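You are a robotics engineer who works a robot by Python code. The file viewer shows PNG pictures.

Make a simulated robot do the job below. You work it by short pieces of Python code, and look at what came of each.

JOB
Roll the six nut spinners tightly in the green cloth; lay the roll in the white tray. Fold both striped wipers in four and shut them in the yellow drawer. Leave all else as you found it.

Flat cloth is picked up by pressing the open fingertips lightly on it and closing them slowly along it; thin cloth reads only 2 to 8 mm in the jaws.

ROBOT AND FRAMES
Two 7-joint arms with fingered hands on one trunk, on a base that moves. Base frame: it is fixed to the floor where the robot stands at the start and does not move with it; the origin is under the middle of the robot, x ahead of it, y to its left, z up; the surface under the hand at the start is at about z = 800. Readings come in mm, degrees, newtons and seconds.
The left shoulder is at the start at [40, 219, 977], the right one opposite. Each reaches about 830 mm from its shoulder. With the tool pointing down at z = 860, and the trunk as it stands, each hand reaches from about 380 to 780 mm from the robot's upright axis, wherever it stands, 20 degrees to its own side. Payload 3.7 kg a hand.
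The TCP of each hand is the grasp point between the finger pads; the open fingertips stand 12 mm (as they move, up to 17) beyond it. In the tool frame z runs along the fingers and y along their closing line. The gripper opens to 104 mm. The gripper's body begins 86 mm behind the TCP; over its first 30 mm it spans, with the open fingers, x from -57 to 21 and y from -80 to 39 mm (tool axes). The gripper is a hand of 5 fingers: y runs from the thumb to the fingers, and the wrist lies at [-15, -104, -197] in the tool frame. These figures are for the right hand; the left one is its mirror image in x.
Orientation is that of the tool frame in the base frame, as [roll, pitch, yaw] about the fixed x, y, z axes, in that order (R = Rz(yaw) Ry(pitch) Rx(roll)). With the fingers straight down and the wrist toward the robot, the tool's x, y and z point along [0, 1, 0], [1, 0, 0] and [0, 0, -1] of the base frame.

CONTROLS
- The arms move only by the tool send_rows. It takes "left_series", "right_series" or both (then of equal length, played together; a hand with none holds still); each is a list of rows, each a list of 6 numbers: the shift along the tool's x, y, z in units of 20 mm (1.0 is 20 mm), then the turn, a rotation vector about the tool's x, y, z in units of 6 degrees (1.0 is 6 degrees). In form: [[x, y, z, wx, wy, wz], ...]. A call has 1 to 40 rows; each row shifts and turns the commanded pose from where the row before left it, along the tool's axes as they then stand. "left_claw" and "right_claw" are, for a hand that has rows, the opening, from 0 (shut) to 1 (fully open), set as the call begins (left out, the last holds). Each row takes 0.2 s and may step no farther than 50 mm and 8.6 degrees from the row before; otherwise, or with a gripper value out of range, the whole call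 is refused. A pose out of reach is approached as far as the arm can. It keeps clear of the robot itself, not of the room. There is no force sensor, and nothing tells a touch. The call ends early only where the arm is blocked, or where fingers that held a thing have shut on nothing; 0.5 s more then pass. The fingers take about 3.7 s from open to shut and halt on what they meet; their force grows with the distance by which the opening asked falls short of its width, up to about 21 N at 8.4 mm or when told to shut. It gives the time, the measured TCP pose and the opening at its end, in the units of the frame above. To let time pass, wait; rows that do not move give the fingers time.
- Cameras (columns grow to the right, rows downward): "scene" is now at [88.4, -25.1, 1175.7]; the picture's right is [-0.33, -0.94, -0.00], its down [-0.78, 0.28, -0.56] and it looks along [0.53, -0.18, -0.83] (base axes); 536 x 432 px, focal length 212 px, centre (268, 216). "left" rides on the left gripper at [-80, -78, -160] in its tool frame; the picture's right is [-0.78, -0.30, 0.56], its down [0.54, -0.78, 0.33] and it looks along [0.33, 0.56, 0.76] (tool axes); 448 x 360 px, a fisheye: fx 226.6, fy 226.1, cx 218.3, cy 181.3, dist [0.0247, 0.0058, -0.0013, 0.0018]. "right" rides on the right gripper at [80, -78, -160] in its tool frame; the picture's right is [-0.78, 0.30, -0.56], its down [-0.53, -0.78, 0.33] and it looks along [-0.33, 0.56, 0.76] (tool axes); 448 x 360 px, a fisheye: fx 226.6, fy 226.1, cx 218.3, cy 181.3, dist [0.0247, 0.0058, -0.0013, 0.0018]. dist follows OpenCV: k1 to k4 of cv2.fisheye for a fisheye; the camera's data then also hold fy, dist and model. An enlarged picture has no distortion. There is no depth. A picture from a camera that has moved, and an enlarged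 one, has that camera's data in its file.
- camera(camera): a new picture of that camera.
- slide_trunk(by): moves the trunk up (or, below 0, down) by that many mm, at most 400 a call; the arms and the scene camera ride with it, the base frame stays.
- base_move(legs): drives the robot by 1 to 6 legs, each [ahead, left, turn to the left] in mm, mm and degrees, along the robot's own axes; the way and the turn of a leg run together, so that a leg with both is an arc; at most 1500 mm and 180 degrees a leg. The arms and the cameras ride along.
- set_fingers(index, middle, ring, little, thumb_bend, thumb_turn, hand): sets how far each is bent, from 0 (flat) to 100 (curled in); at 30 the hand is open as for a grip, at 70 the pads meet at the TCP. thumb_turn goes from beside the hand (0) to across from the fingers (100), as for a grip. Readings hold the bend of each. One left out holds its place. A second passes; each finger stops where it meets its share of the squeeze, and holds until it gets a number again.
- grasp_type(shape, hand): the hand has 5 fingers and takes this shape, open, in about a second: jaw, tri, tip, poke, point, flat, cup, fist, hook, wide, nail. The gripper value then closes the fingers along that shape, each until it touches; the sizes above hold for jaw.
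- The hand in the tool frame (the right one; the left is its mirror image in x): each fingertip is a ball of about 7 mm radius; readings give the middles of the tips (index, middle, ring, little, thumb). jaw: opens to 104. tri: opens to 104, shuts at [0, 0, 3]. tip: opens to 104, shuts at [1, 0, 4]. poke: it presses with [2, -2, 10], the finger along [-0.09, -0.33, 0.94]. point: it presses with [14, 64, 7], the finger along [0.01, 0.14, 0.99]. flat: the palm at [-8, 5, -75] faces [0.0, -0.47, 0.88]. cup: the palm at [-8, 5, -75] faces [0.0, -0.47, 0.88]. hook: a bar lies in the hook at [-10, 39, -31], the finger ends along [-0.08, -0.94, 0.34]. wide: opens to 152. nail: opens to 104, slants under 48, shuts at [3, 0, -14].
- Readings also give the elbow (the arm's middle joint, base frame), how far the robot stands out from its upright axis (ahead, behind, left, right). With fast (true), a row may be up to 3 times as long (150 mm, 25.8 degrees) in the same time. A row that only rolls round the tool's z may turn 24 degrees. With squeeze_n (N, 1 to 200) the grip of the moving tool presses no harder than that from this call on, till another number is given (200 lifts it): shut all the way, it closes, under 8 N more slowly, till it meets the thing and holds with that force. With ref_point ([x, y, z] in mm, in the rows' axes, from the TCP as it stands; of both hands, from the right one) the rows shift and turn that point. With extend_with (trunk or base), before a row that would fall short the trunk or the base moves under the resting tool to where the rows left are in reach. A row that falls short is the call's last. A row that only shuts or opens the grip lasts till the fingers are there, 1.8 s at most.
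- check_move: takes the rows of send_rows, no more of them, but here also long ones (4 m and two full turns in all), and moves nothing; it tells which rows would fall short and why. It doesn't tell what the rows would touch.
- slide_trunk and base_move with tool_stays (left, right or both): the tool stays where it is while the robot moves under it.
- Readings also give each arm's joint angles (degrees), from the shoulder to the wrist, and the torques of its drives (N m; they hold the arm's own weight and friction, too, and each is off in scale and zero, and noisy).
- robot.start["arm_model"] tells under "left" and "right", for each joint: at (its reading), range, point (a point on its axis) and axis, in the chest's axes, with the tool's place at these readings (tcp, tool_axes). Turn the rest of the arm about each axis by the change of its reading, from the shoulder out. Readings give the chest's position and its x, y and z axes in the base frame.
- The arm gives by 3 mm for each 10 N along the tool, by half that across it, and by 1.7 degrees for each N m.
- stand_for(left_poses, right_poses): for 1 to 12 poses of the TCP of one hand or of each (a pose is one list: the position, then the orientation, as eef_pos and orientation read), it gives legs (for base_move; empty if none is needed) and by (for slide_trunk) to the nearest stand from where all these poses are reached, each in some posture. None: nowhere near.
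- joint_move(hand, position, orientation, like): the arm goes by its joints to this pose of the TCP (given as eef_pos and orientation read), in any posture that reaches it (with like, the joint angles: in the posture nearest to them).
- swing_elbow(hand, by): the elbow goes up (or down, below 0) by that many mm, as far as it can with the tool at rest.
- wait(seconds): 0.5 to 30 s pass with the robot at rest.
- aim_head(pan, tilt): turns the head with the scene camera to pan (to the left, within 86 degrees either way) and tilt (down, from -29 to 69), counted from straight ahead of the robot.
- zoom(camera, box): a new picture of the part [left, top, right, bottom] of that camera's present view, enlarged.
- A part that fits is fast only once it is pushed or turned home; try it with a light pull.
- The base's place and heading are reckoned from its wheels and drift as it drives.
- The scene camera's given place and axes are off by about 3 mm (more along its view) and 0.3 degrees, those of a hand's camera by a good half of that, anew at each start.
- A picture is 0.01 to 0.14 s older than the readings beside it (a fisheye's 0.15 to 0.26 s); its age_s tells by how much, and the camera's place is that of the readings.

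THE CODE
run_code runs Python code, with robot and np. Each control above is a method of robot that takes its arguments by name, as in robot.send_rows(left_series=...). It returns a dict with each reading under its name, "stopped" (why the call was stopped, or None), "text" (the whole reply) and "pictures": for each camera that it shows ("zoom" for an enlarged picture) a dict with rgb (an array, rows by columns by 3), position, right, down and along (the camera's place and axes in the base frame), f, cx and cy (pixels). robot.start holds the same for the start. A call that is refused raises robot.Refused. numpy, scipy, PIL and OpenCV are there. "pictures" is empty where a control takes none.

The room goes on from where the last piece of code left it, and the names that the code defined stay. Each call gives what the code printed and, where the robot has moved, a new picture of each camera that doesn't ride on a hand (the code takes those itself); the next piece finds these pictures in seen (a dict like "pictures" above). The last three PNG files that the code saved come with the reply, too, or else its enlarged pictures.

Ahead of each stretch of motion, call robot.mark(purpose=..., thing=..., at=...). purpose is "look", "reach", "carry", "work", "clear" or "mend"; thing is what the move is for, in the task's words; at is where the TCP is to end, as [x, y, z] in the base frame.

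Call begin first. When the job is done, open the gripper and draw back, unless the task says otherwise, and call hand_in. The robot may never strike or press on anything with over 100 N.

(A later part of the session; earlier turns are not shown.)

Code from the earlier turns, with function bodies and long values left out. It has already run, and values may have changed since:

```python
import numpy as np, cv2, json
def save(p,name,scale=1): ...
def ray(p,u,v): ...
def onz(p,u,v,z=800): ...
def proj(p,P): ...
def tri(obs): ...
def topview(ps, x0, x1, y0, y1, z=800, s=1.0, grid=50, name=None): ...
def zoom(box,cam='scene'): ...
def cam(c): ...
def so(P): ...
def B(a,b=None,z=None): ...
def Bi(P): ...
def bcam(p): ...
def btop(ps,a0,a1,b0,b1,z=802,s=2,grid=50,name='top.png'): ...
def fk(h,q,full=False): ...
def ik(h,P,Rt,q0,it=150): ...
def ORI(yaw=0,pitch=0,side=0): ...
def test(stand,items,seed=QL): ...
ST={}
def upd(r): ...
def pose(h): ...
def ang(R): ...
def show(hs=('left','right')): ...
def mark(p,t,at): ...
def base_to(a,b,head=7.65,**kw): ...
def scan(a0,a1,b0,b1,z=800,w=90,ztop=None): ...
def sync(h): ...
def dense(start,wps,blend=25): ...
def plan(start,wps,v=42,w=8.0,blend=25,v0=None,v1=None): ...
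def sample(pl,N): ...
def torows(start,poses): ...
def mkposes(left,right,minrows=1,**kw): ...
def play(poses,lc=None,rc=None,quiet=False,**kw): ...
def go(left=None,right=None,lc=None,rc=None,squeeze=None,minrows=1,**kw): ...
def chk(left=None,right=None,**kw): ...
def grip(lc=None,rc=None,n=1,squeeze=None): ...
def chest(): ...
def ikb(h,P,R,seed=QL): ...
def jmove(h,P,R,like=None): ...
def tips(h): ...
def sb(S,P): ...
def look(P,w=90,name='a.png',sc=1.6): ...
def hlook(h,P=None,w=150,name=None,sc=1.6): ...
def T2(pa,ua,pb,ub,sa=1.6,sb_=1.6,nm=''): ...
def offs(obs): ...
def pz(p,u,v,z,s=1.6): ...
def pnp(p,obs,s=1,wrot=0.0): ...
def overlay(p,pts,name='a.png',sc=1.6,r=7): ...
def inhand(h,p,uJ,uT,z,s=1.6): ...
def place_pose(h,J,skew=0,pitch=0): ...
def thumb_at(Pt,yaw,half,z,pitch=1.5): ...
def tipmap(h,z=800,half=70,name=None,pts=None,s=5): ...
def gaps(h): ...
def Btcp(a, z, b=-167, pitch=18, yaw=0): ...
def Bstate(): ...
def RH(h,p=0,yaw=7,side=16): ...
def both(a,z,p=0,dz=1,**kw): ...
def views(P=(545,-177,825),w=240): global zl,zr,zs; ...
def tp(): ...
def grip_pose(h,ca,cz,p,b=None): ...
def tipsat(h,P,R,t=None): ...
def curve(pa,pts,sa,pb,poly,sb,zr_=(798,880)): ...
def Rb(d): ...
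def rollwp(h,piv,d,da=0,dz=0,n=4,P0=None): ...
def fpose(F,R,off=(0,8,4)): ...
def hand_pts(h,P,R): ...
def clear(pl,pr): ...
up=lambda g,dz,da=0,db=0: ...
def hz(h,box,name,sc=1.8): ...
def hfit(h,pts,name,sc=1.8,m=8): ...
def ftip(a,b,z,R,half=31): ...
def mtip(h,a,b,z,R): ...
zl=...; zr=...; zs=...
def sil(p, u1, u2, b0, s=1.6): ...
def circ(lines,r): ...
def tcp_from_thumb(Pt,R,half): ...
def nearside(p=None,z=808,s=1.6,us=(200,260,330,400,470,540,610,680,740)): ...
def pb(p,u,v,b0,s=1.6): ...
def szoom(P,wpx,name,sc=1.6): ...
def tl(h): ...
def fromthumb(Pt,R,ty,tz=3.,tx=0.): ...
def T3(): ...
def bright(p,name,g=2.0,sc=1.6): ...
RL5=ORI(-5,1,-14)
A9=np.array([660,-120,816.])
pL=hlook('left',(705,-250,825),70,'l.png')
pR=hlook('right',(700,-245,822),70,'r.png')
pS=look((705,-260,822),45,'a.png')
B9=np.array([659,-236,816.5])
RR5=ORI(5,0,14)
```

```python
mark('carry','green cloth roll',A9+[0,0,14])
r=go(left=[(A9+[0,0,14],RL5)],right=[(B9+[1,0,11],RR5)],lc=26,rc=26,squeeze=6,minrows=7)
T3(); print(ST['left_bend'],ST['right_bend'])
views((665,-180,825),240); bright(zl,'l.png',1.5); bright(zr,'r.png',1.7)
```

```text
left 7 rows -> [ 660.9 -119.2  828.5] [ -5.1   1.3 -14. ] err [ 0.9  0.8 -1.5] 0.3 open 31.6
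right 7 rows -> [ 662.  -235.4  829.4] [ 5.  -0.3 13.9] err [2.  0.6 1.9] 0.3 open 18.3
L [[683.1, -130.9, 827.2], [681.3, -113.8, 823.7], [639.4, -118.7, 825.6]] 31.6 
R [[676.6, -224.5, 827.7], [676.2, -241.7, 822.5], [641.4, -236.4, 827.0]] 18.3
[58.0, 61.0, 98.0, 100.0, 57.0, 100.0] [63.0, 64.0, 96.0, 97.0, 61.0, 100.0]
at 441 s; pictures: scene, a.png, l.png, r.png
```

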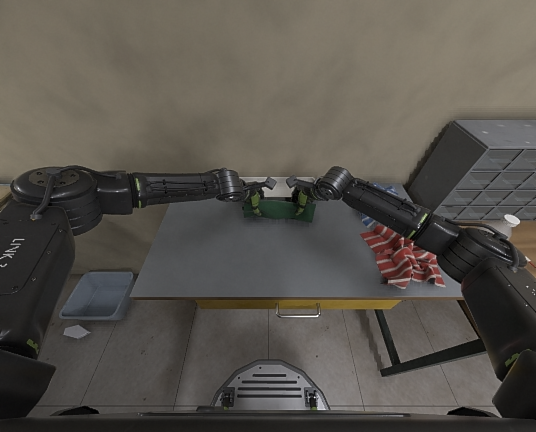

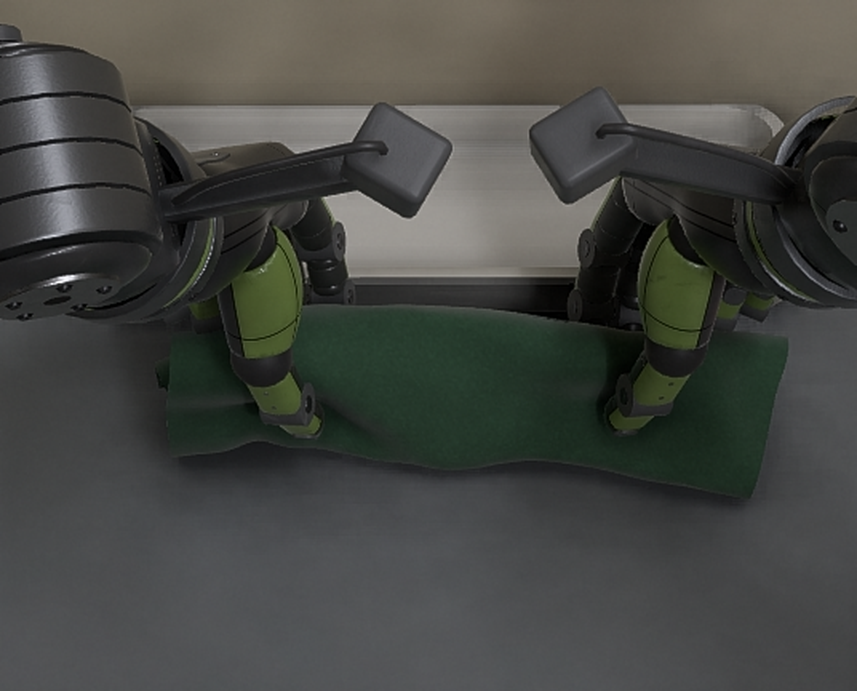

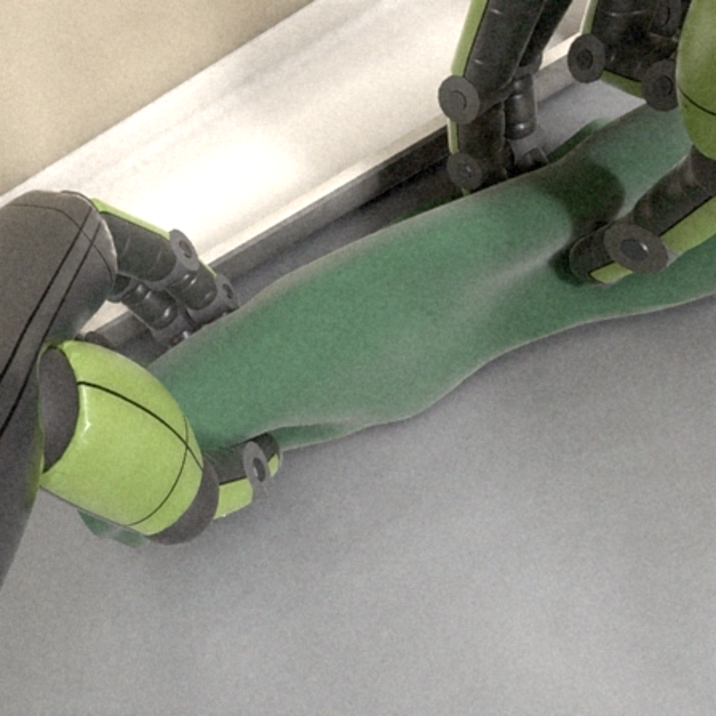

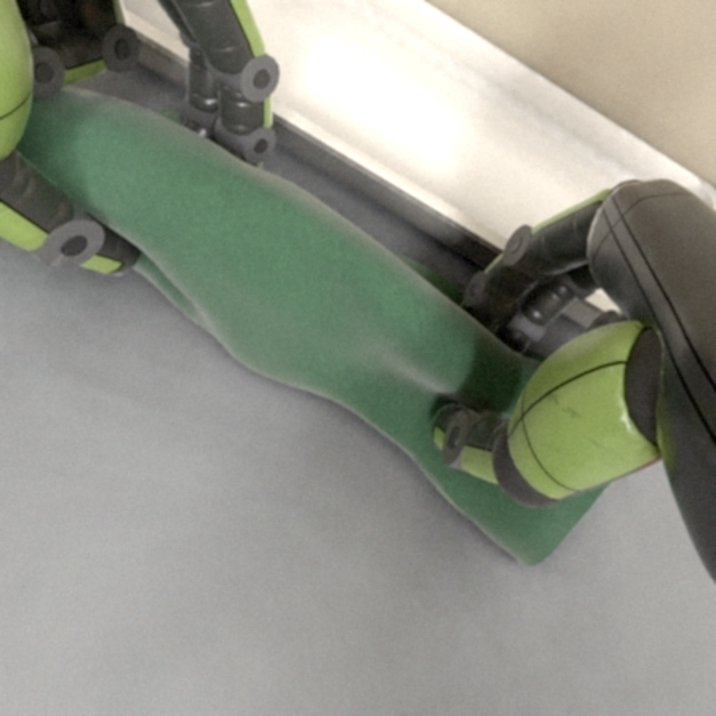

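```python
r=go(left=[(A9+[-4,0,24],RL5)],right=[(B9+[-3,0,25],RR5)],rc=14,minrows=5)
T3(); print(ST['left_bend'],ST['right_bend'])
views((665,-190,825),260); bright(zl,'l.png',1.5); bright(zr,'r.png',1.7)
```

```text
left 5 rows -> [ 656.8 -119.9  839.8] [ -5.1   1.2 -14. ] err [ 0.8  0.1 -0.2] 0.2 open 25.4
right 5 rows -> [ 658.  -235.7  842.9] [ 5.  -0.3 13.9] err [2.  0.3 1.4] 0.3 open 12.5
L [[677.9, -131.6, 838.8], [674.9, -113.4, 834.8], [637.7, -119.3, 837.1]] 25.4 
R [[670.0, -225.8, 840.2], [669.0, -243.3, 836.5], [640.8, -236.8, 840.0]] 12.5
[58.0, 63.0, 100.0, 100.0, 60.0, 100.0] [66.0, 68.0, 98.0, 99.0, 63.0, 100.0]
at 443 s; pictures: scene, a.png, l.png, r.png
```

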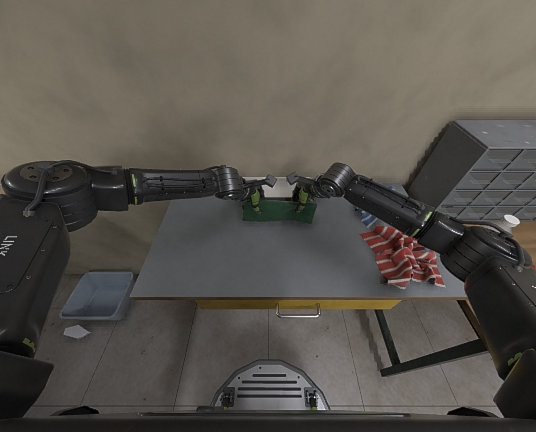

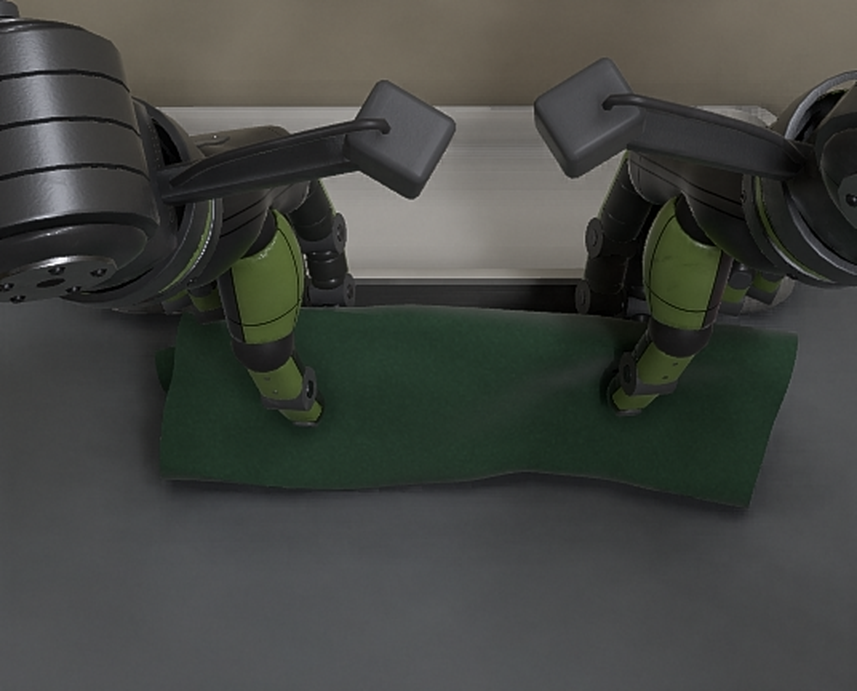

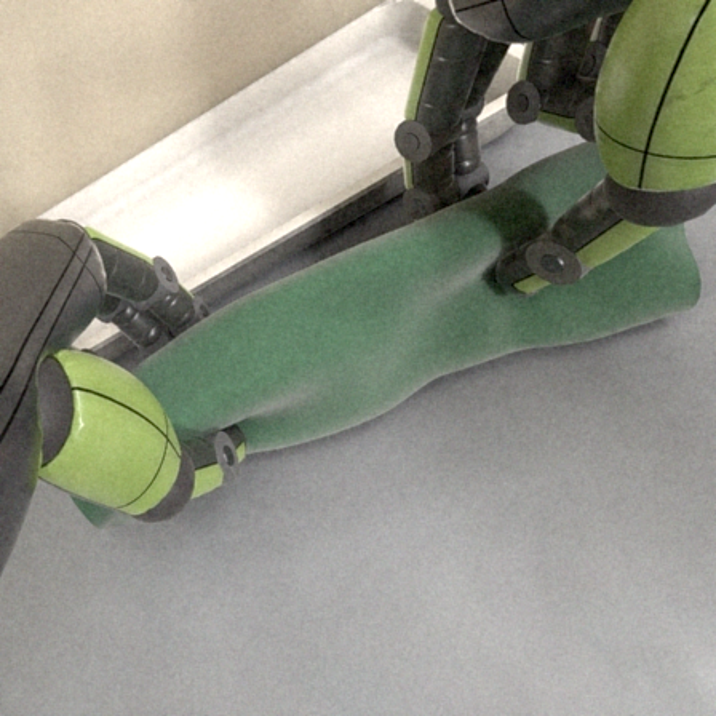

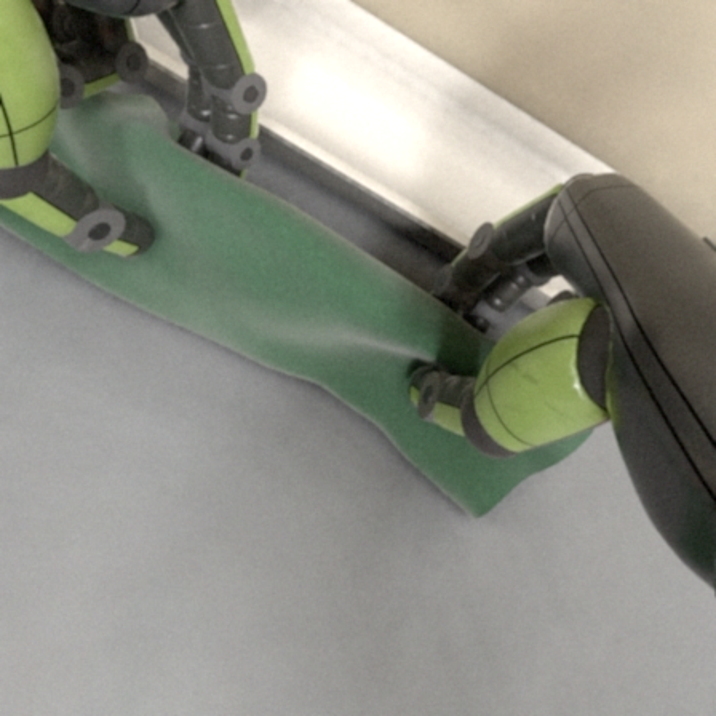

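```python
print(T2(zs,(748,507),zr,(478,515),nm='right bottom'))
print(T2(zs,(748,507),zl,(699,300),nm='right bottom'))
print(T2(zs,(161,476),zl,(97,526),nm='left bottom'))
for b0,ul,ur,us in [(-150,((270,452),(350,428)),((130,303),(230,355)),((320,490),(400,487))),(-255,((520,348),(600,337)),((395,445),(440,482)),((640,487),(700,498)))]:
    for l in [sil(zl,*ul,b0),sil(zr,*ur,b0),sil(zs,*us,b0)]: print(b0,l[0].round(1),l[1].round(2))
print('top')
for b0,ul,ur,us in [(-180,((260,290),(380,235)),((280,198),(380,258)),((400,305),(520,310)))]:
    for l in [sil(zl,*ul,b0),sil(zr,*ur,b0),sil(zs,*us,b0)]: print(b0,l[0].round(1),l[1].round(2))
pL=hlook('left',(660,-285,830),110,'l.png'); bright(pL,'l.png',1.8)
pR=hlook('right',(660,-90,830),110,'r.png'); bright(pR,'r.png',1.8)
pS=look((660,-70,820),45,'a.png'); bright(pS,'a.png',1.8)
```

```text
right bottom [ 619.3 -291.9  798.1] [4.1 4.1]
[ 619.3306554  -291.85900251  798.09568832]
right bottom [ 608.5 -291.9  813.6] [0.1 0.1]
[ 608.458814  -291.9103827  813.6440768]
left bottom [637.4 -54.5 809. ] [9.6 9.6]
[637.36713594 -54.49012544 809.03777177]
-150 [634.2 800. ] [-0.28  0.96]
-150 [627.2 800. ] [-0.22  0.97]
-150 [629.8 800. ] [-0.65  0.76]
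-255 [620.6 800. ] [-0.4   0.92]
-255 [624.5 800. ] [-0.25  0.97]
-255 [629.8 800. ] [-0.67  0.75]
top
-180 [714.4 800. ] [-0.56  0.83]
-180 [705.2 800. ] [-0.5   0.86]
-180 [733.9 800. ] [-0.72  0.69]
at 443 s; pictures: l.png, r.png, a.png
```

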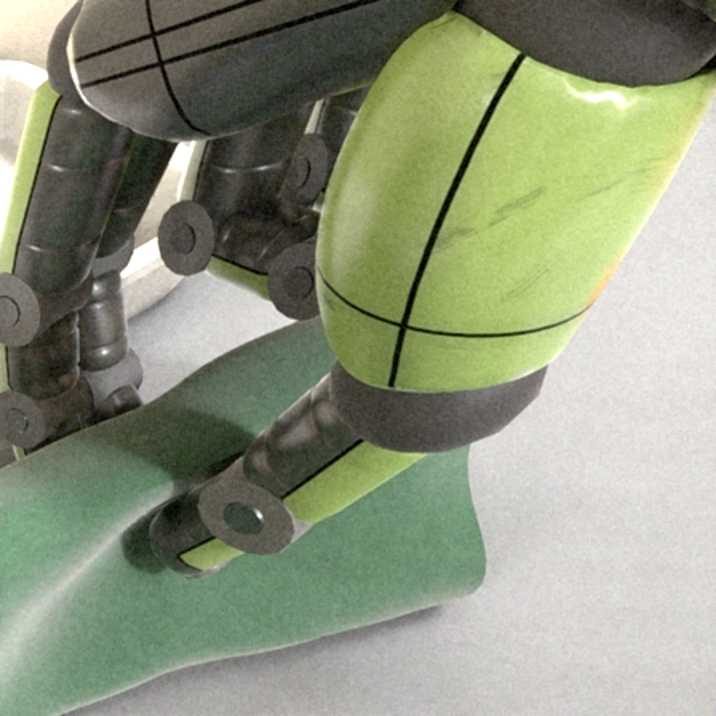

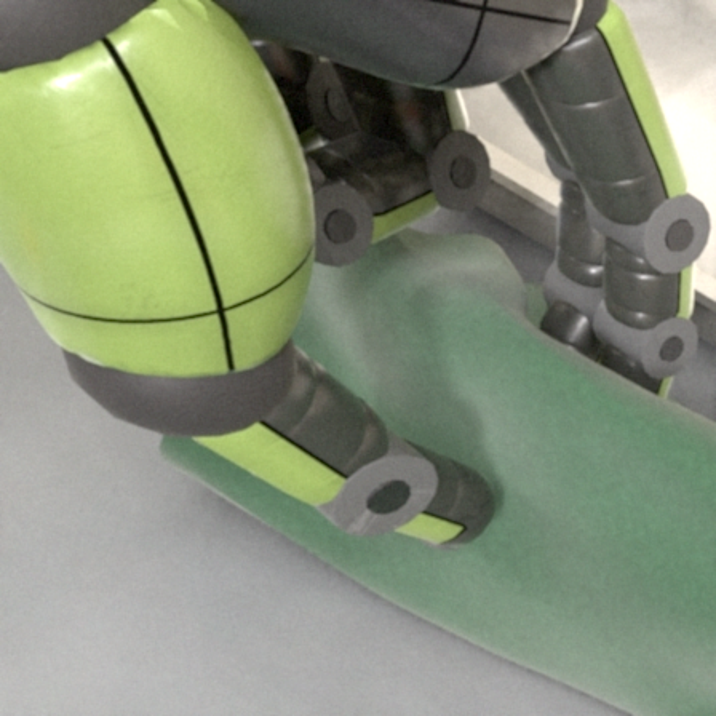

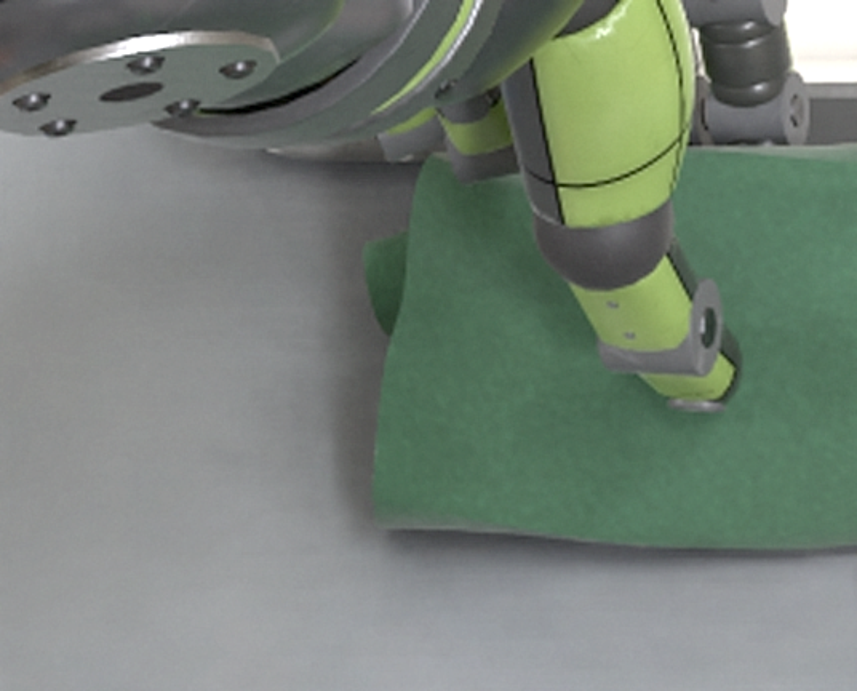

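```python
mark('mend','green cloth roll (lay the outer layer back)',(672,-120,830))
r=go(left=[((668,-120,831),RL5)],right=[((668,-236,829),RR5)],minrows=4)
T3()
r=go(left=[((672,-120,833),RL5)],right=[((672,-236,831),RR5)],lc=52,rc=52,squeeze=18,minrows=7)
T3()
RLv=ORI(-8,0,0);RRv=ORI(8,0,0)
r=go(left=[((668,-116,868),RL5),((650,-10,868),RLv)],right=[((668,-240,868),RR5),((650,-345,880),RRv)],minrows=6)
show()
views((665,-185,815),300); bright(zl,'l.png',1.4); bright(zr,'r.png',1.6)
```

```text
left 4 rows -> [ 668.  -119.3  831. ] [ -5.2   1.1 -14.1] err [-0.   0.7  0. ] 0.2 open 25.4
right 4 rows -> [ 669.4 -235.5  830.9] [ 5.  -0.4 13.9] err [1.4 0.5 1.9] 0.4 open 10.9
L [[685.7, -130.6, 830.3], [686.5, -112.8, 826.2], [648.0, -118.4, 828.4]] 25.4 
R [[680.7, -226.2, 829.4], [679.2, -242.6, 825.0], [652.2, -236.6, 828.0]] 10.9
left 7 rows -> [ 671.9 -119.4  832.5] [ -5.2   1.2 -14. ] err [-0.1  0.6 -0.5] 0.2 open 50.3
right 7 rows -> [ 674.  -236.1  831.7] [ 5.  -0.3 13.9] err [ 2.  -0.1  0.7] 0.3 open 50.3
L [[704.2, -132.2, 831.5], [705.2, -114.3, 826.9], [637.8, -117.9, 828.6]] 50.3 
R [[706.5, -224.1, 829.7], [707.8, -240.8, 825.3], [639.8, -238.4, 829.2]] 50.3
left 6 rows -> [650.1  -8.8 867.2] [-7.9  0.3  0. ] err [ 0.1  1.2 -0.8] 0.3 open 50.3
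right 6 rows -> [ 652.3 -344.1  882. ] [ 7.6 -0.3  0. ] err [2.3 0.9 2. ] 0.5 open 50.3
left [650.1  -8.8 867.2] [-7.9  0.3  0. ] open 50.3 tri q [  97.   33. -116.   90.   59.  -47.   67.] elb [ 369.  230. 1173.]
right [ 652.3 -344.1  882. ] [ 7.6 -0.3  0. ] open 50.3 tri q [ 70.  42. -72.  90.  52. -65.  42.] elb [ 329. -567. 1068.]
t 448.6 base [  57.3 -149.5] 7.5 chest z 1147.0
at 449 s; pictures: scene, a.png, l.png, r.png
```

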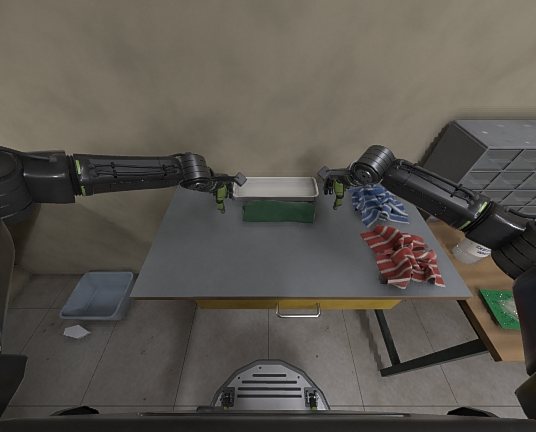

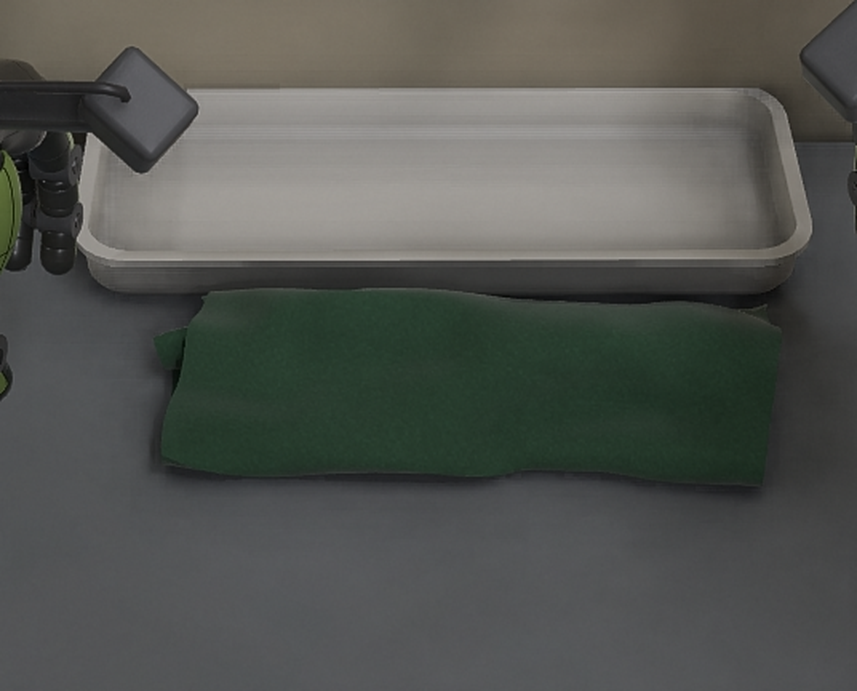

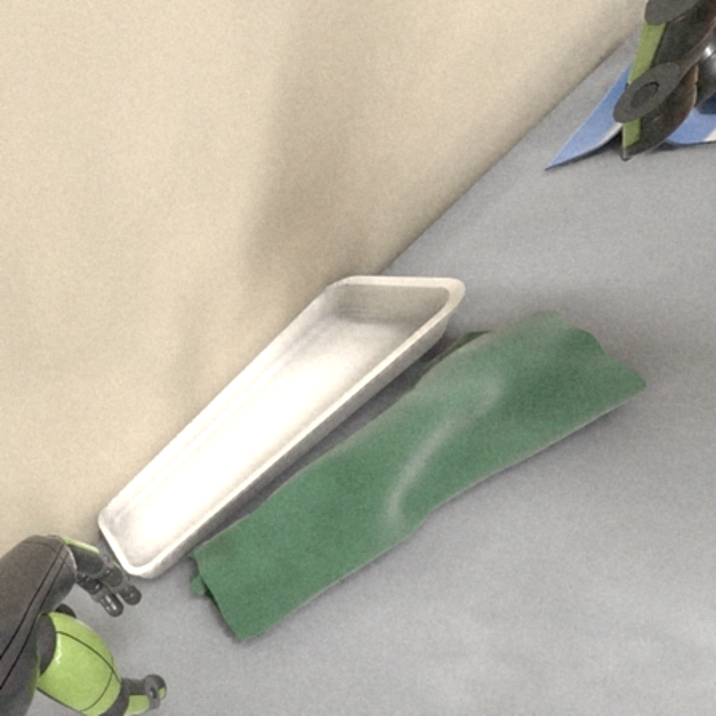

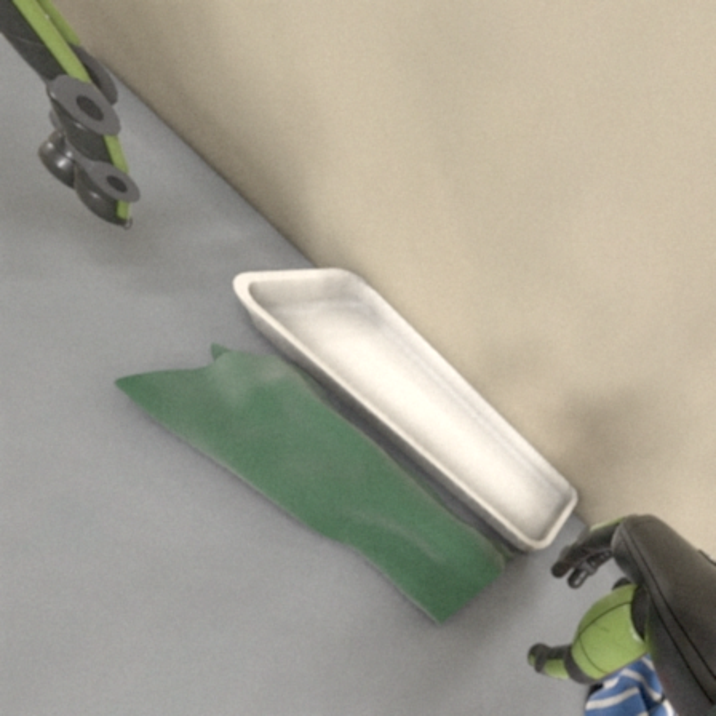

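```python
print(nearside())
print('far',[pz(zs,*u,820).round(0).tolist() for u in [(215,292),(300,290),(400,289),(500,298),(600,302),(700,303),(780,328)]])
for b0,ul,ur,us in [(-130,((240,520),(300,474)),((310,385),(360,428)),((280,290),(380,289))),(-235,((400,398),(440,362)),((430,495),(470,528)),((560,300),(640,303)))]:
    for l in [sil(zl,*ul,b0),sil(zr,*ur,b0),sil(zs,*us,b0)]: print(b0,l[0].round(1),l[1].round(2))
pL=hlook('left',(665,-80,812),110,'l.png'); bright(pL,'l.png',1.8)
pR=hlook('right',(665,-290,812),110,'r.png'); bright(pR,'r.png',2.0)
btop([zs],590,760,-340,-30,z=815,s=3,grid=25,name='a.png')
```

```text
[[622.0, -78.0], [620.0, -102.0], [623.0, -129.0], [622.0, -157.0], [619.0, -184.0], [624.0, -212.0], [622.0, -240.0], [618.0, -267.0], [618.0, -291.0]]
far [[711.0, -79.0, 820.0], [712.0, -115.0, 820.0], [713.0, -157.0, 820.0], [708.0, -200.0, 820.0], [705.0, -242.0, 820.0], [705.0, -284.0, 820.0], [690.0, -315.0, 820.0]]
-130 [715. 800.] [-0.57  0.82]
-130 [717.6 800. ] [-0.52  0.85]
-130 [733.5 800. ] [-0.72  0.69]
-235 [704.3 800. ] [-0.51  0.86]
-235 [709.5 800. ] [-0.51  0.86]
-235 [726.5 800. ] [-0.72  0.7 ]
at 449 s; pictures: l.png, r.png, a.png
```

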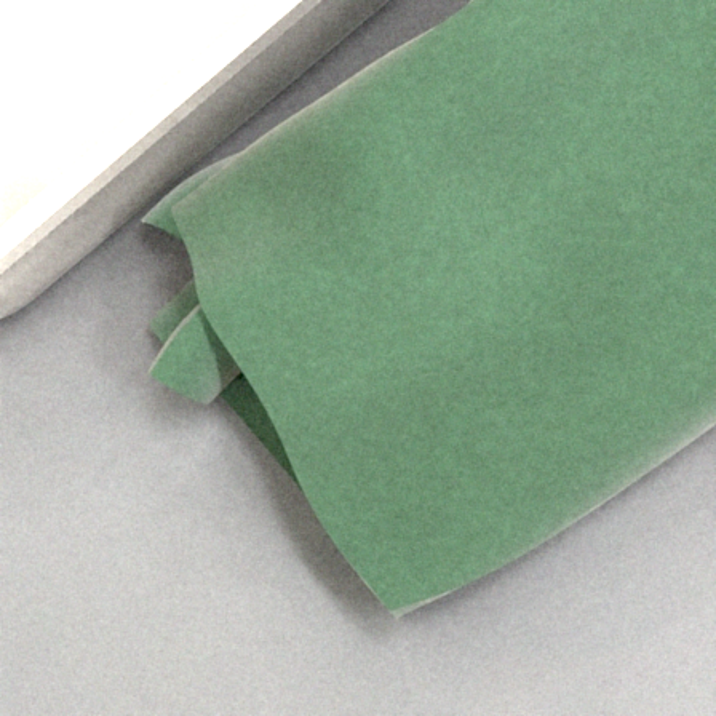

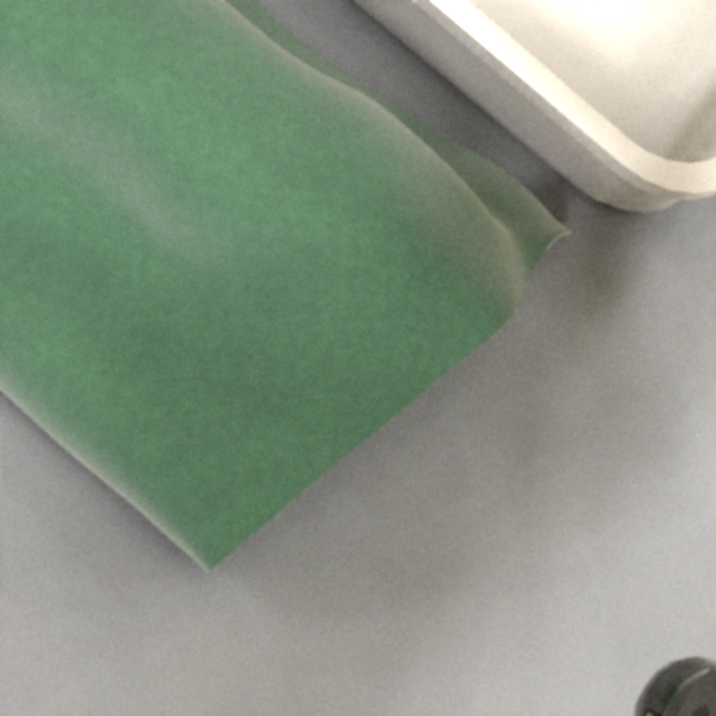

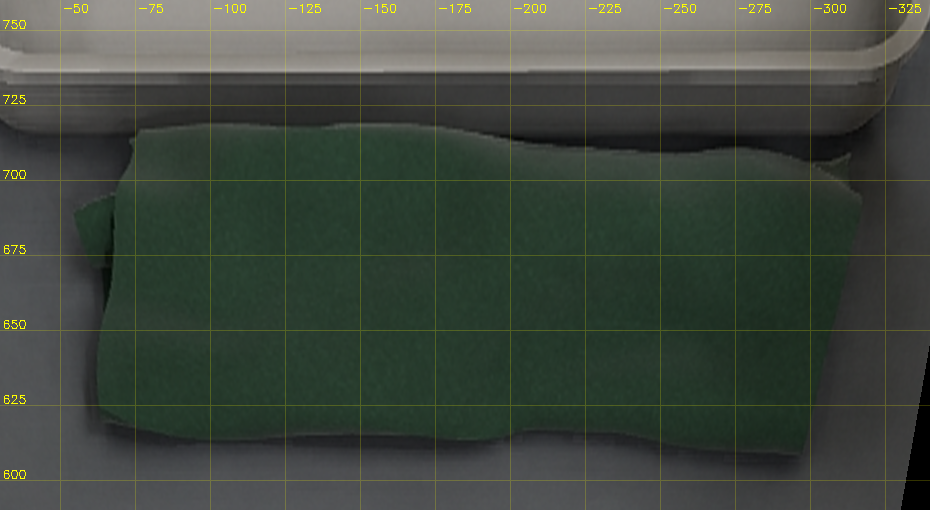

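```python
def camL(P,R): return np.array(P)+R@np.array([-80,-78,-160.]), R@np.array([.33,.56,.76])
def camR(P,R): return np.array(P)+R@np.array([80,-78,-160.]), R@np.array([-.33,.56,.76])
tgt=np.array([665,-75,812.])
for yaw in (-50,-65,-80):
  for p in (35,48):
    R=ORI(yaw,p,0)
    C=np.array([655,75,895.]); P=C-R@np.array([-80,-78,-160.])
    c,d=camL(P,R); v=(tgt-c)/np.linalg.norm(tgt-c)
    q=ikb('left',P,R,np.array([97,33,-116,90,59,-47,67.]))
    W=P+R@np.array([15,-104,-197.])
    print(yaw,p,P.round(0),'off',np.degrees(np.arccos(v@d)).round(0),'wrist',W.round(0),np.round(q[0]),round(q[1],3),round(q[2]))
```

```text
-50 35 [816.   7. 809.] off 53.0 wrist [700. 169. 910.] [  72.   16. -110.   18.   19.   40.   71.] 34.549 16
-50 48 [826.  -5. 846.] off 57.0 wrist [699. 170. 900.] [  69.   10. -109.    5.   31.   53.   65.] 36.81 3
-65 35 [793. -32. 809.] off 40.0 wrist [723. 154. 910.] [  70.    7. -131.    2.   32.   62.   73.] 50.381 0
-65 48 [800. -46. 846.] off 45.0 wrist [722. 156. 900.] [  73.   13. -119.   17.   35.   58.   63.] 50.205 15
-80 35 [761. -64. 809.] off 27.0 wrist [741. 133. 910.] [  74.    9. -131.   14.   28.   67.   67.] 59.238 12
-80 48 [763. -80. 846.] off 34.0 wrist [741. 136. 900.] [  71.    6. -127.    4.   36.   75.   67.] 59.814 2
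at 449 s; pictures: none, as the robot has not moved
```

```python
for yaw,p,P in [(-70,45,(690,-20,850)),(-80,45,(680,-25,850)),(-80,40,(690,-20,845)),(-90,40,(680,-20,845))]:
    R=ORI(yaw,p,0); P=np.array(P,float)
    c,d=camL(P,R); v=(tgt-c)/np.linalg.norm(tgt-c)
    q=ikb('left',P,R,np.array([97,33,-116,90,59,-47,67.]))
    W=P+R@np.array([15,-104,-197.])
    print(yaw,p,P,'cam',c.round(0),'off',np.degrees(np.arccos(v@d)).round(0),'wrist',W.round(0),np.round(q[0]),round(q[1],3),round(q[2]), np.array(tipsat('left',P,R)).round(0).tolist())
    print(chk(left=[((660,0,872),ORI(yaw/2,p/2,0)),(P,R)])['text'][:150])
```

```text
-70 45 [690. -20. 850.] cam [557. 111. 908.] off 18.0 wrist [631. 185. 916.] [ 66.  28. -88.  36.  -2.  61.  68.] 0.0 34 [[690.0, -48.0, 871.0], [708.0, -41.0, 870.0], [682.0, 0.0, 823.0]]
10 rows: every row is in reach
left fingertips at the last pose, as now bent (base frame): [[691.0, 45.0, 870.0], [707.0, 54.0, 870.0], [688.0, 124.0, 884.0], [696.0, 133.0, 887.0], [677.0, 92.0, 823.0]]
every row is in reach
left fingertips at the last pose, as now bent (base frame): [[691.0, 45.0, 870.0], [707.0, 54.0, 870.0], [688.0, 124.0, 884.0], 
-80 45 [680. -25. 850.] cam [572. 127. 908.] off 16.0 wrist [658. 187. 916.] [ 68.  12. -88.   3.  -6.  86.  68.] 4.33 1 [[676.0, -53.0, 871.0], [694.0, -49.0, 870.0], [676.0, -4.0, 823.0]]
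11 rows: every row is in reach
left fingertips at the last pose, as now bent (base frame): [[677.0, 39.0, 870.0], [694.0, 44.0, 870.0], [688.0, 116.0, 884.0], [697.0, 124.0, 887.0], [671.0, 87.0, 823.0]]
every row is in reach
left fingertips at the last pose, as now bent (base frame): [[677.0, 39.0, 870.0], [694.0, 44.0, 870.0], [688.0, 116.0, 884.0], 
-80 40 [690. -20. 845.] cam [583. 126. 917.] off 15.0 wrist [669. 186. 929.] [ 69.  12. -96.   2.  -2.  85.  70.] 8.454 0 [[686.0, -49.0, 863.0], [704.0, -46.0, 863.0], [685.0, 3.0, 820.0]]
11 rows: left hand would fall short: row 11 (row 11: the arm is stretched; short by 3.0 mm and 3.0 degrees; the last pose is in reach with the trunk moved by -50.0 mm; with extend_with the robot looks for a place from which the rows are in reach)
left fingertips at the last pose, as now bent (base frame): [[687.0, 43.0, 862.0], [704.0, 49.0, 862.0], [698.0, 119.0, 883.0], [707.0, 127.0, 887.0], [680.0, 95.0, 820.0]]
left hand would fall short: row 11 (row 11: the arm is stretched; short by 3.0 mm and 3.0 degrees; the last pose is in reach with the trunk moved by -
-90 40 [680. -20. 845.] cam [600. 143. 917.] off 12.0 wrist [695. 186. 929.] [  71.   13. -101.    7.   -1.   88.   68.] 23.828 5 [[671.0, -48.0, 863.0], [689.0, -48.0, 863.0], [679.0, 4.0, 820.0]]
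12 rows: left hand would fall short: row 12 (row 12: the arm is stretched; short by 6.0 mm and 8.0 degrees; the last pose is in reach with the trunk moved by -200.0 mm; with extend_with the robot looks for a place from which the rows are in reach)
left fingertips at the last pose, as now bent (base frame): [[672.0, 42.0, 862.0], [690.0, 45.0, 862.0], [696.0, 115.0, 883.0], [706.0, 122.0, 887.0], [674.0, 95.0, 820.0]]
left hand would fall short: row 12 (row 12: the arm is stretched; short by 6.0 mm and 8.0 degrees; the last pose is in reach with the trunk moved by -
at 449 s; pictures: scene
```

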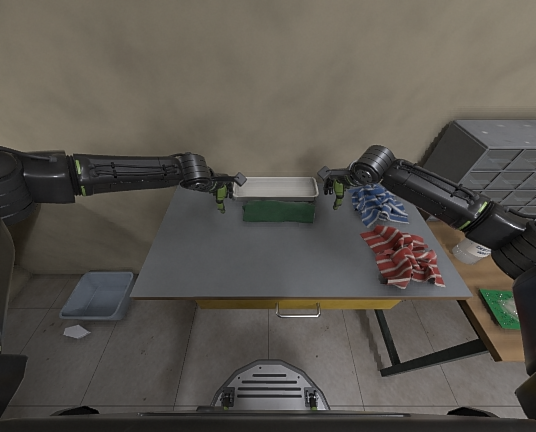

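```python
mark('look','green cloth roll (inside of the left end)',(688,-20,852))
r=go(left=[((662,-5,872),ORI(-38,22,0)),((688,-20,852),ORI(-70,45,0))])
pL=hlook('left',(665,-80,812),130,'l.png'); bright(pL,'l.png',1.8)
pL2=hlook('left',(665,-150,812),300,'r.png'); bright(pL2,'r.png',1.4)
```

```text
left 10 rows -> [688.2 -19.6 851. ] [-69.9  45.2  -0.3] err [ 0.2  0.4 -1. ] 0.3 open 50.3
at 451 s; pictures: scene, l.png, r.png
```

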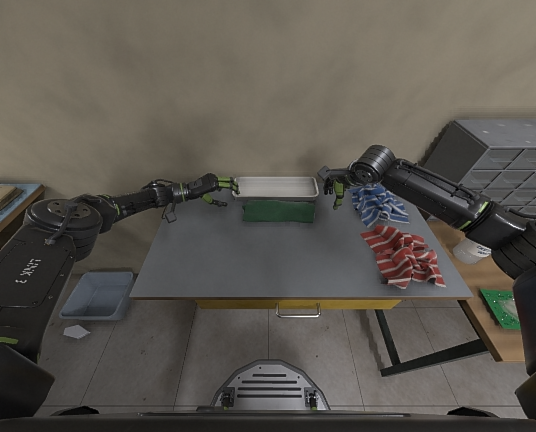

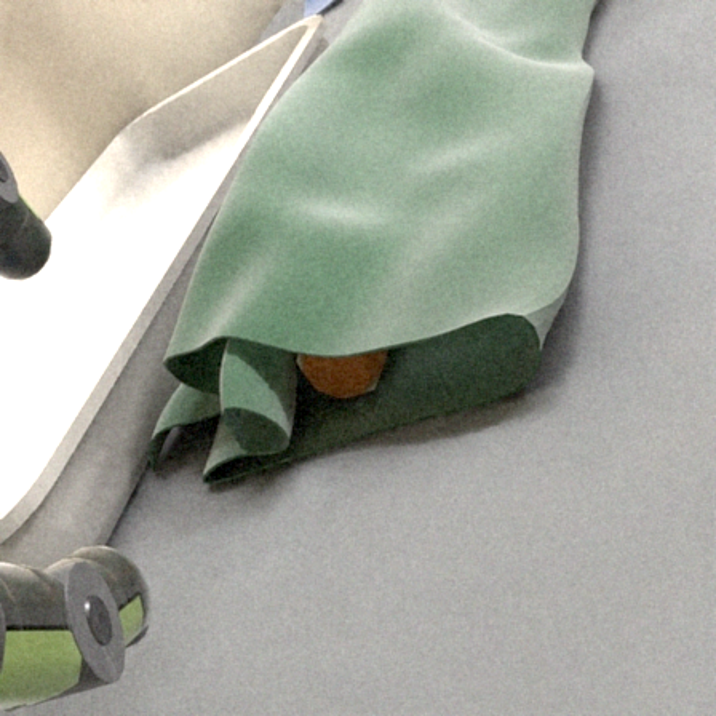

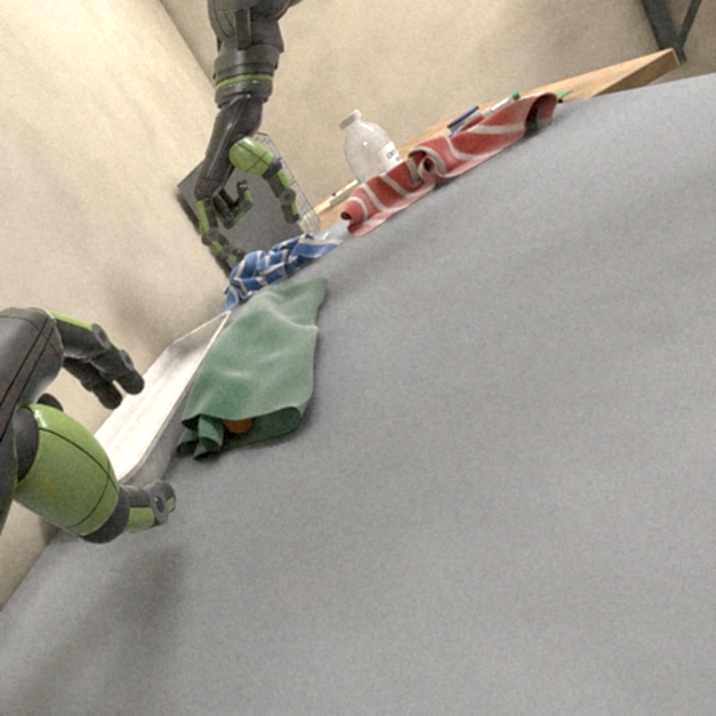

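```python
for nm,u,b in [('near fold',(545,350),-66),('top1',(500,315),-64),('top2',(400,348),-66),('top3',(330,355),-68),('hump',(225,338),-72),('far fold',(165,360),-75),('S',(215,392),-77),('arch',(175,395),-77),('corner',(150,468),-75),('inner bight',(205,482),-58),('inner crease',(288,440),-62),('inner corner',(222,410),-55),('orange',(342,365),-86),('bottom',(400,428),-66)]:
    print(nm,pb(pL,*u,b),pb(pL,*u,b-8))
print(pz(pL,150,468,802),pz(pL,205,484,802),pz(pL,400,430,802))
```

```text
near fold [621.4 -66.  802.3] [624.4 -74.  797.5]
top1 [623.8 -64.  812.8] [626.9 -72.  808.5]
top2 [644.2 -66.  812.1] [648.1 -74.  807.8]
top3 [658.5 -68.  814.6] [663.  -76.  810.5]
hump [679.  -72.  824.7] [684.3 -80.  821. ]
far fold [697.7 -75.  823.8] [703.7 -83.  820.1]
S [693.3 -77.  811. ] [699.1 -85.  806.9]
arch [703.  -77.  813.7] [709.2 -85.  809.7]
corner [721.2 -75.  798.8] [728.3 -83.  794.1]
inner bight [696.1 -58.  801.4] [702.7 -66.  796.4]
inner crease [674.8 -62.  802.8] [680.2 -70.  797.9]
inner corner [678.6 -55.  818. ] [684.5 -63.  813.7]
orange [667.7 -86.  802. ] [672.3 -94.  797.7]
bottom [654.2 -66.  795.5] [658.6 -74.  790.4]
[716.37001601 -69.49873603 802.        ] [695.01033234 -56.29752792 802.        ] [648.4284527  -55.04991479 802.        ]
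at 451 s; pictures: none, as the robot has not moved
```

```python
import dis
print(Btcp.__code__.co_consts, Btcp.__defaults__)
FT={'right':np.array([[11,92,-20],[-11,104,-18],[-33,92,-17.5],[-55,67,-28],[44,55,-47.]])}
FT['left']=FT['right']*[-1,1,1]
def flatpose(h,a,b,z,pitch=30,yaw=15,side=-3):
    # a,b: middle fingertip centre; z: mean centre height of index and ring tips
    s=1 if h=='right' else -1
    R=ORI(yaw*s,pitch,side*s)
    T=(R@FT[h].T).T
    P=np.array([a-T[1,0],b-T[1,1],z-(T[0,2]+T[2,2])/2])
    return P,R
for a in (708,620,530):
    PL,RL_=flatpose('left',a,-125,826); PR,RR_=flatpose('right',a,-232,826)
    print(a,PL.round(0),PR.round(0),round(clear((PL,RL_),(PR,RR_)),1))
    print((PL+(RL_@FT['left'].T).T).round(0).tolist())
    print(ikb('left',PL,RL_,np.array([50,30,-75,90,0,-35,85.])),ikb('right',PR,RR_,np.array([43,33,-59,89,5,-31,67.])))
```

```text
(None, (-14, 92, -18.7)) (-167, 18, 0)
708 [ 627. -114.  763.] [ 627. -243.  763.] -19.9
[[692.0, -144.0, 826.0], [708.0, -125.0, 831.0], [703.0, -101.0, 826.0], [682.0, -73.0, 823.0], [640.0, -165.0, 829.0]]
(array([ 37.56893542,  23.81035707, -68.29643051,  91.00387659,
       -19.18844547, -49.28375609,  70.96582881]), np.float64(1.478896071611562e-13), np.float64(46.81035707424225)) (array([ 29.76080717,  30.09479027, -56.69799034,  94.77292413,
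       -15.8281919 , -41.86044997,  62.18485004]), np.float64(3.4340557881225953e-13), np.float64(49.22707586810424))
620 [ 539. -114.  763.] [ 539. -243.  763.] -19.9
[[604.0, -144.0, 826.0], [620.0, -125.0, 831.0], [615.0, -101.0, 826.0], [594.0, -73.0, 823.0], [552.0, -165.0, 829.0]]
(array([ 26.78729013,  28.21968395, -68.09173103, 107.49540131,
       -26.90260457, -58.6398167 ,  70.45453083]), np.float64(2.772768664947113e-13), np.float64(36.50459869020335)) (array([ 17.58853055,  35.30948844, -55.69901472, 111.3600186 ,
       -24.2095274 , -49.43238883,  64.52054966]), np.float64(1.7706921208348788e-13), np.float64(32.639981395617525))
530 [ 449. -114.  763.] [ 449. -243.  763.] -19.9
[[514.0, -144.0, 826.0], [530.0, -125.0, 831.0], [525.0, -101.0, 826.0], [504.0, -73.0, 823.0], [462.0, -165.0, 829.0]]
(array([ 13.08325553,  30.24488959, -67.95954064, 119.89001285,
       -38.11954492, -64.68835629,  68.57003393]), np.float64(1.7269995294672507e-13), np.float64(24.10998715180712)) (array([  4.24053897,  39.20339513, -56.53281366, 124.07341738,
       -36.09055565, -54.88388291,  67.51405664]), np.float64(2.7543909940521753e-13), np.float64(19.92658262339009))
at 451 s; pictures: none, as the robot has not moved
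```

```python
for yaw in (20,24,28):
  for bl,br in [(-122,-232),(-118,-236)]:
    PL,RL_=flatpose('left',704,bl,826,yaw=yaw); PR,RR_=flatpose('right',704,br,826,yaw=yaw)
    print(yaw,bl,br,round(clear((PL,RL_),(PR,RR_)),1),(PL+(RL_@FT['left'].T).T).round(0).tolist())
```

```text
20 -122 -232 25.9 [[686.0, -139.0, 826.0], [704.0, -122.0, 831.0], [701.0, -98.0, 826.0], [683.0, -68.0, 823.0], [633.0, -156.0, 829.0]]
20 -118 -236 33.9 [[686.0, -135.0, 826.0], [704.0, -118.0, 831.0], [701.0, -94.0, 826.0], [683.0, -64.0, 823.0], [633.0, -152.0, 829.0]]
24 -122 -232 60.3 [[685.0, -138.0, 826.0], [704.0, -122.0, 831.0], [703.0, -98.0, 826.0], [687.0, -67.0, 823.0], [630.0, -151.0, 829.0]]
24 -118 -236 68.3 [[685.0, -134.0, 826.0], [704.0, -118.0, 831.0], [703.0, -94.0, 826.0], [687.0, -63.0, 823.0], [630.0, -147.0, 829.0]]
28 -122 -232 94.7 [[684.0, -136.0, 826.0], [704.0, -122.0, 831.0], [705.0, -98.0, 826.0], [691.0, -66.0, 823.0], [629.0, -146.0, 829.0]]
28 -118 -236 102.7 [[684.0, -132.0, 826.0], [704.0, -118.0, 831.0], [705.0, -94.0, 826.0], [691.0, -62.0, 823.0], [629.0, -142.0, 829.0]]
at 451 s; pictures: none, as the robot has not moved
```

```python
def FP(a,z,pitch=30,bl=-128,br=-224,da=0,dz=0):
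    return flatpose('left',a,bl,z,pitch,20),flatpose('right',a+da,br,z+dz,pitch,20)
mark('mend','green cloth roll (roll it toward me under the fingers)',FP(702,850)[0][0])
upd(robot.grasp_type(shape='flat',hand='left')); upd(robot.grasp_type(shape='flat',hand='right'))
def ftool(h):
    P=np.array(ST[h+'_eef_pos']); from scipy.spatial.transform import Rotation as Ro
    R=Ro.from_euler('xyz',ST[h+'_orientation'],degrees=True).as_matrix()
    return ((np.array(ST[h+'_fingertips'])-P)@R).round(1)
print(ftool('left').tolist(),ftool('right').tolist(),ST['left_bend'])
l1,r1=FP(690,895); l2,r2=FP(702,852)
lm=(np.array([660,-40,850.]),ORI(-45,38,2))
print(chk(left=[lm,l1,l2],right=[(np.array([635,-300,860.]),ORI(14,15,-2)),r1,r2])['text'][:120])
```

```text
[[-603.5, -863.9, 374.7], [-578.7, -859.6, 371.5], [-563.8, -850.7, 387.6], [-555.2, -838.1, 417.6], [-648.4, -865.2, 406.5]] [[513.2, -559.2, 904.5], [527.3, -578.8, 899.8], [525.2, -601.1, 903.8], [506.9, -631.5, 914.2], [466.9, -535.5, 932.0]] [0.0, 0.0, 0.0, 0.0, 71.0, 0.0]
8 rows: every row is in reach
left fingertips at the last pose, as now bent (base frame): [[699.0, -53.0, 857.0], [714.0, -33.0, 858.0], [709.0, -10.0, 860.0], [688.0, 17.0, 860.0], [648.0, -73.0, 855.0]]
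right fingertips at the last pose, as now bent (base frame): [[708.0, -113.0, 853.0], [727.0, -129.0, 853.0], [728.0, -153.0, 854.0], [715.0, -186.0, 851.0], [651.0, -102.0, 856.0]]
every row is in reach
left fingertips at the last pose, as now bent (base frame): [[699.0, -53.0, 857.0], [714.0, -33.0,
at 453 s; pictures: scene
```

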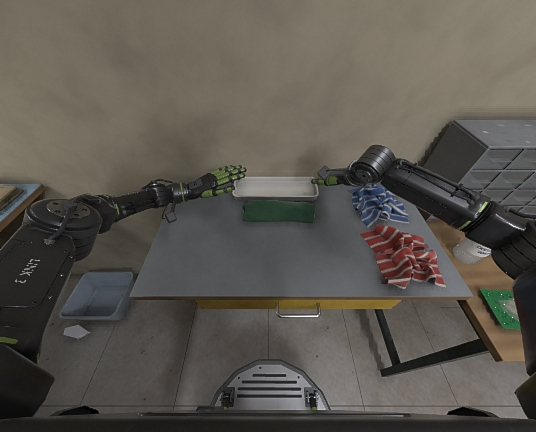

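```python
print(ST['left_fingertips'],ST['right_fingertips'],ST['left_bend'],ST['right_bend'])
r=robot.wait(seconds=0.5); upd(r)
print(ST['left_fingertips'],ST['right_fingertips'],ST['left_bend'],ST['right_bend'])
```

```text
[[-10.8, 95.8, -24.0], [11.5, 106.6, -18.7], [32.9, 97.9, -23.8], [54.6, 75.3, -36.1], [-40.5, 55.7, -47.3]] [[11.3, 91.7, -18.8], [-11.3, 100.1, -13.9], [-32.3, 92.2, -17.8], [-56.8, 66.5, -28.0], [46.2, 53.2, -46.4]] [0.0, 0.0, 0.0, 0.0, 71.0, 0.0] [5.0, 4.0, 6.0, 14.0, 34.0, 17.0]
[[-10.8, 95.8, -24.0], [11.5, 106.6, -18.7], [32.9, 97.9, -23.8], [54.6, 75.3, -36.1], [-40.5, 55.7, -47.3]] [[12.6, 96.3, -25.4], [-10.6, 105.6, -18.6], [-32.4, 97.5, -24.2], [-54.8, 76.5, -36.3], [40.8, 55.7, -47.4]] [0.0, 0.0, 0.0, 0.0, 71.0, 0.0] [0.0, 0.0, 0.0, 0.0, 70.0, 0.0]
at 453 s; pictures: scene
```

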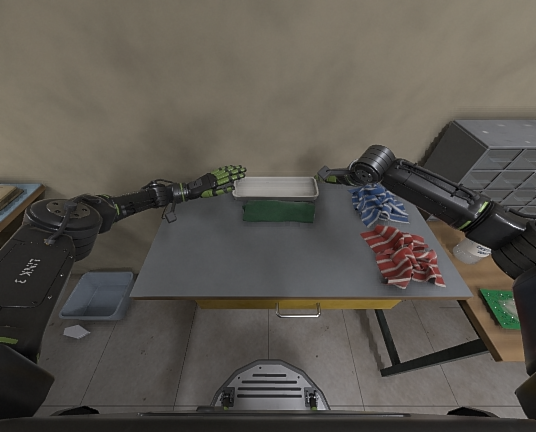

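```python
FT={'right':np.array([[11.5,96,-24.5],[-11,106,-18.7],[-32.7,97.7,-24],[-54.7,76,-36.2],[40.7,55.7,-47.3]])}
FT['left']=FT['right']*[-1,1,1]
def FP(a,z,pitch=27,bl=-128,br=-224,da=0,dz=0):
    return flatpose('left',a,bl,z,pitch,20,0),flatpose('right',a+da,br,z+dz,pitch,20,0)
l1,r1=FP(690,895,dz=-2,da=-2); l2,r2=FP(702,848,dz=-2,da=-2)
print(clear(l2,r2),l2[0],r2[0])
r=go(left=[(np.array([660,-40,850.]),ORI(-45,36,0)),l1,l2],right=[(np.array([635,-300,860.]),ORI(14,14,0)),r1,r2])
def T5(): print('L',tips('left').round(0).tolist(),'\nR',tips('right').round(0).tolist())
T5()
views((670,-180,825),300)
```

```text
27.050834656163474 [ 617.46455477 -108.93756969  782.42411189] [ 615.46455477 -243.06243031  780.42411189]
left 8 rows -> [ 618.5 -108.2  781.2] [-20.1  27.1   0.3] err [ 1.   0.7 -1.2] 0.3 open 0.0
right 8 rows -> [ 617.5 -242.8  782.3] [20.  26.6 -0.3] err [2.  0.3 1.9] 0.5 open 95.9
L [[685.0, -144.0, 846.0], [704.0, -127.0, 846.0], [701.0, -104.0, 847.0], [685.0, -74.0, 848.0], [631.0, -156.0, 848.0]] 
R [[683.0, -205.0, 848.0], [702.0, -223.0, 846.0], [700.0, -247.0, 848.0], [685.0, -276.0, 849.0], [630.0, -194.0, 849.0]]
at 456 s; pictures: scene, l.png, r.png, a.png
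```

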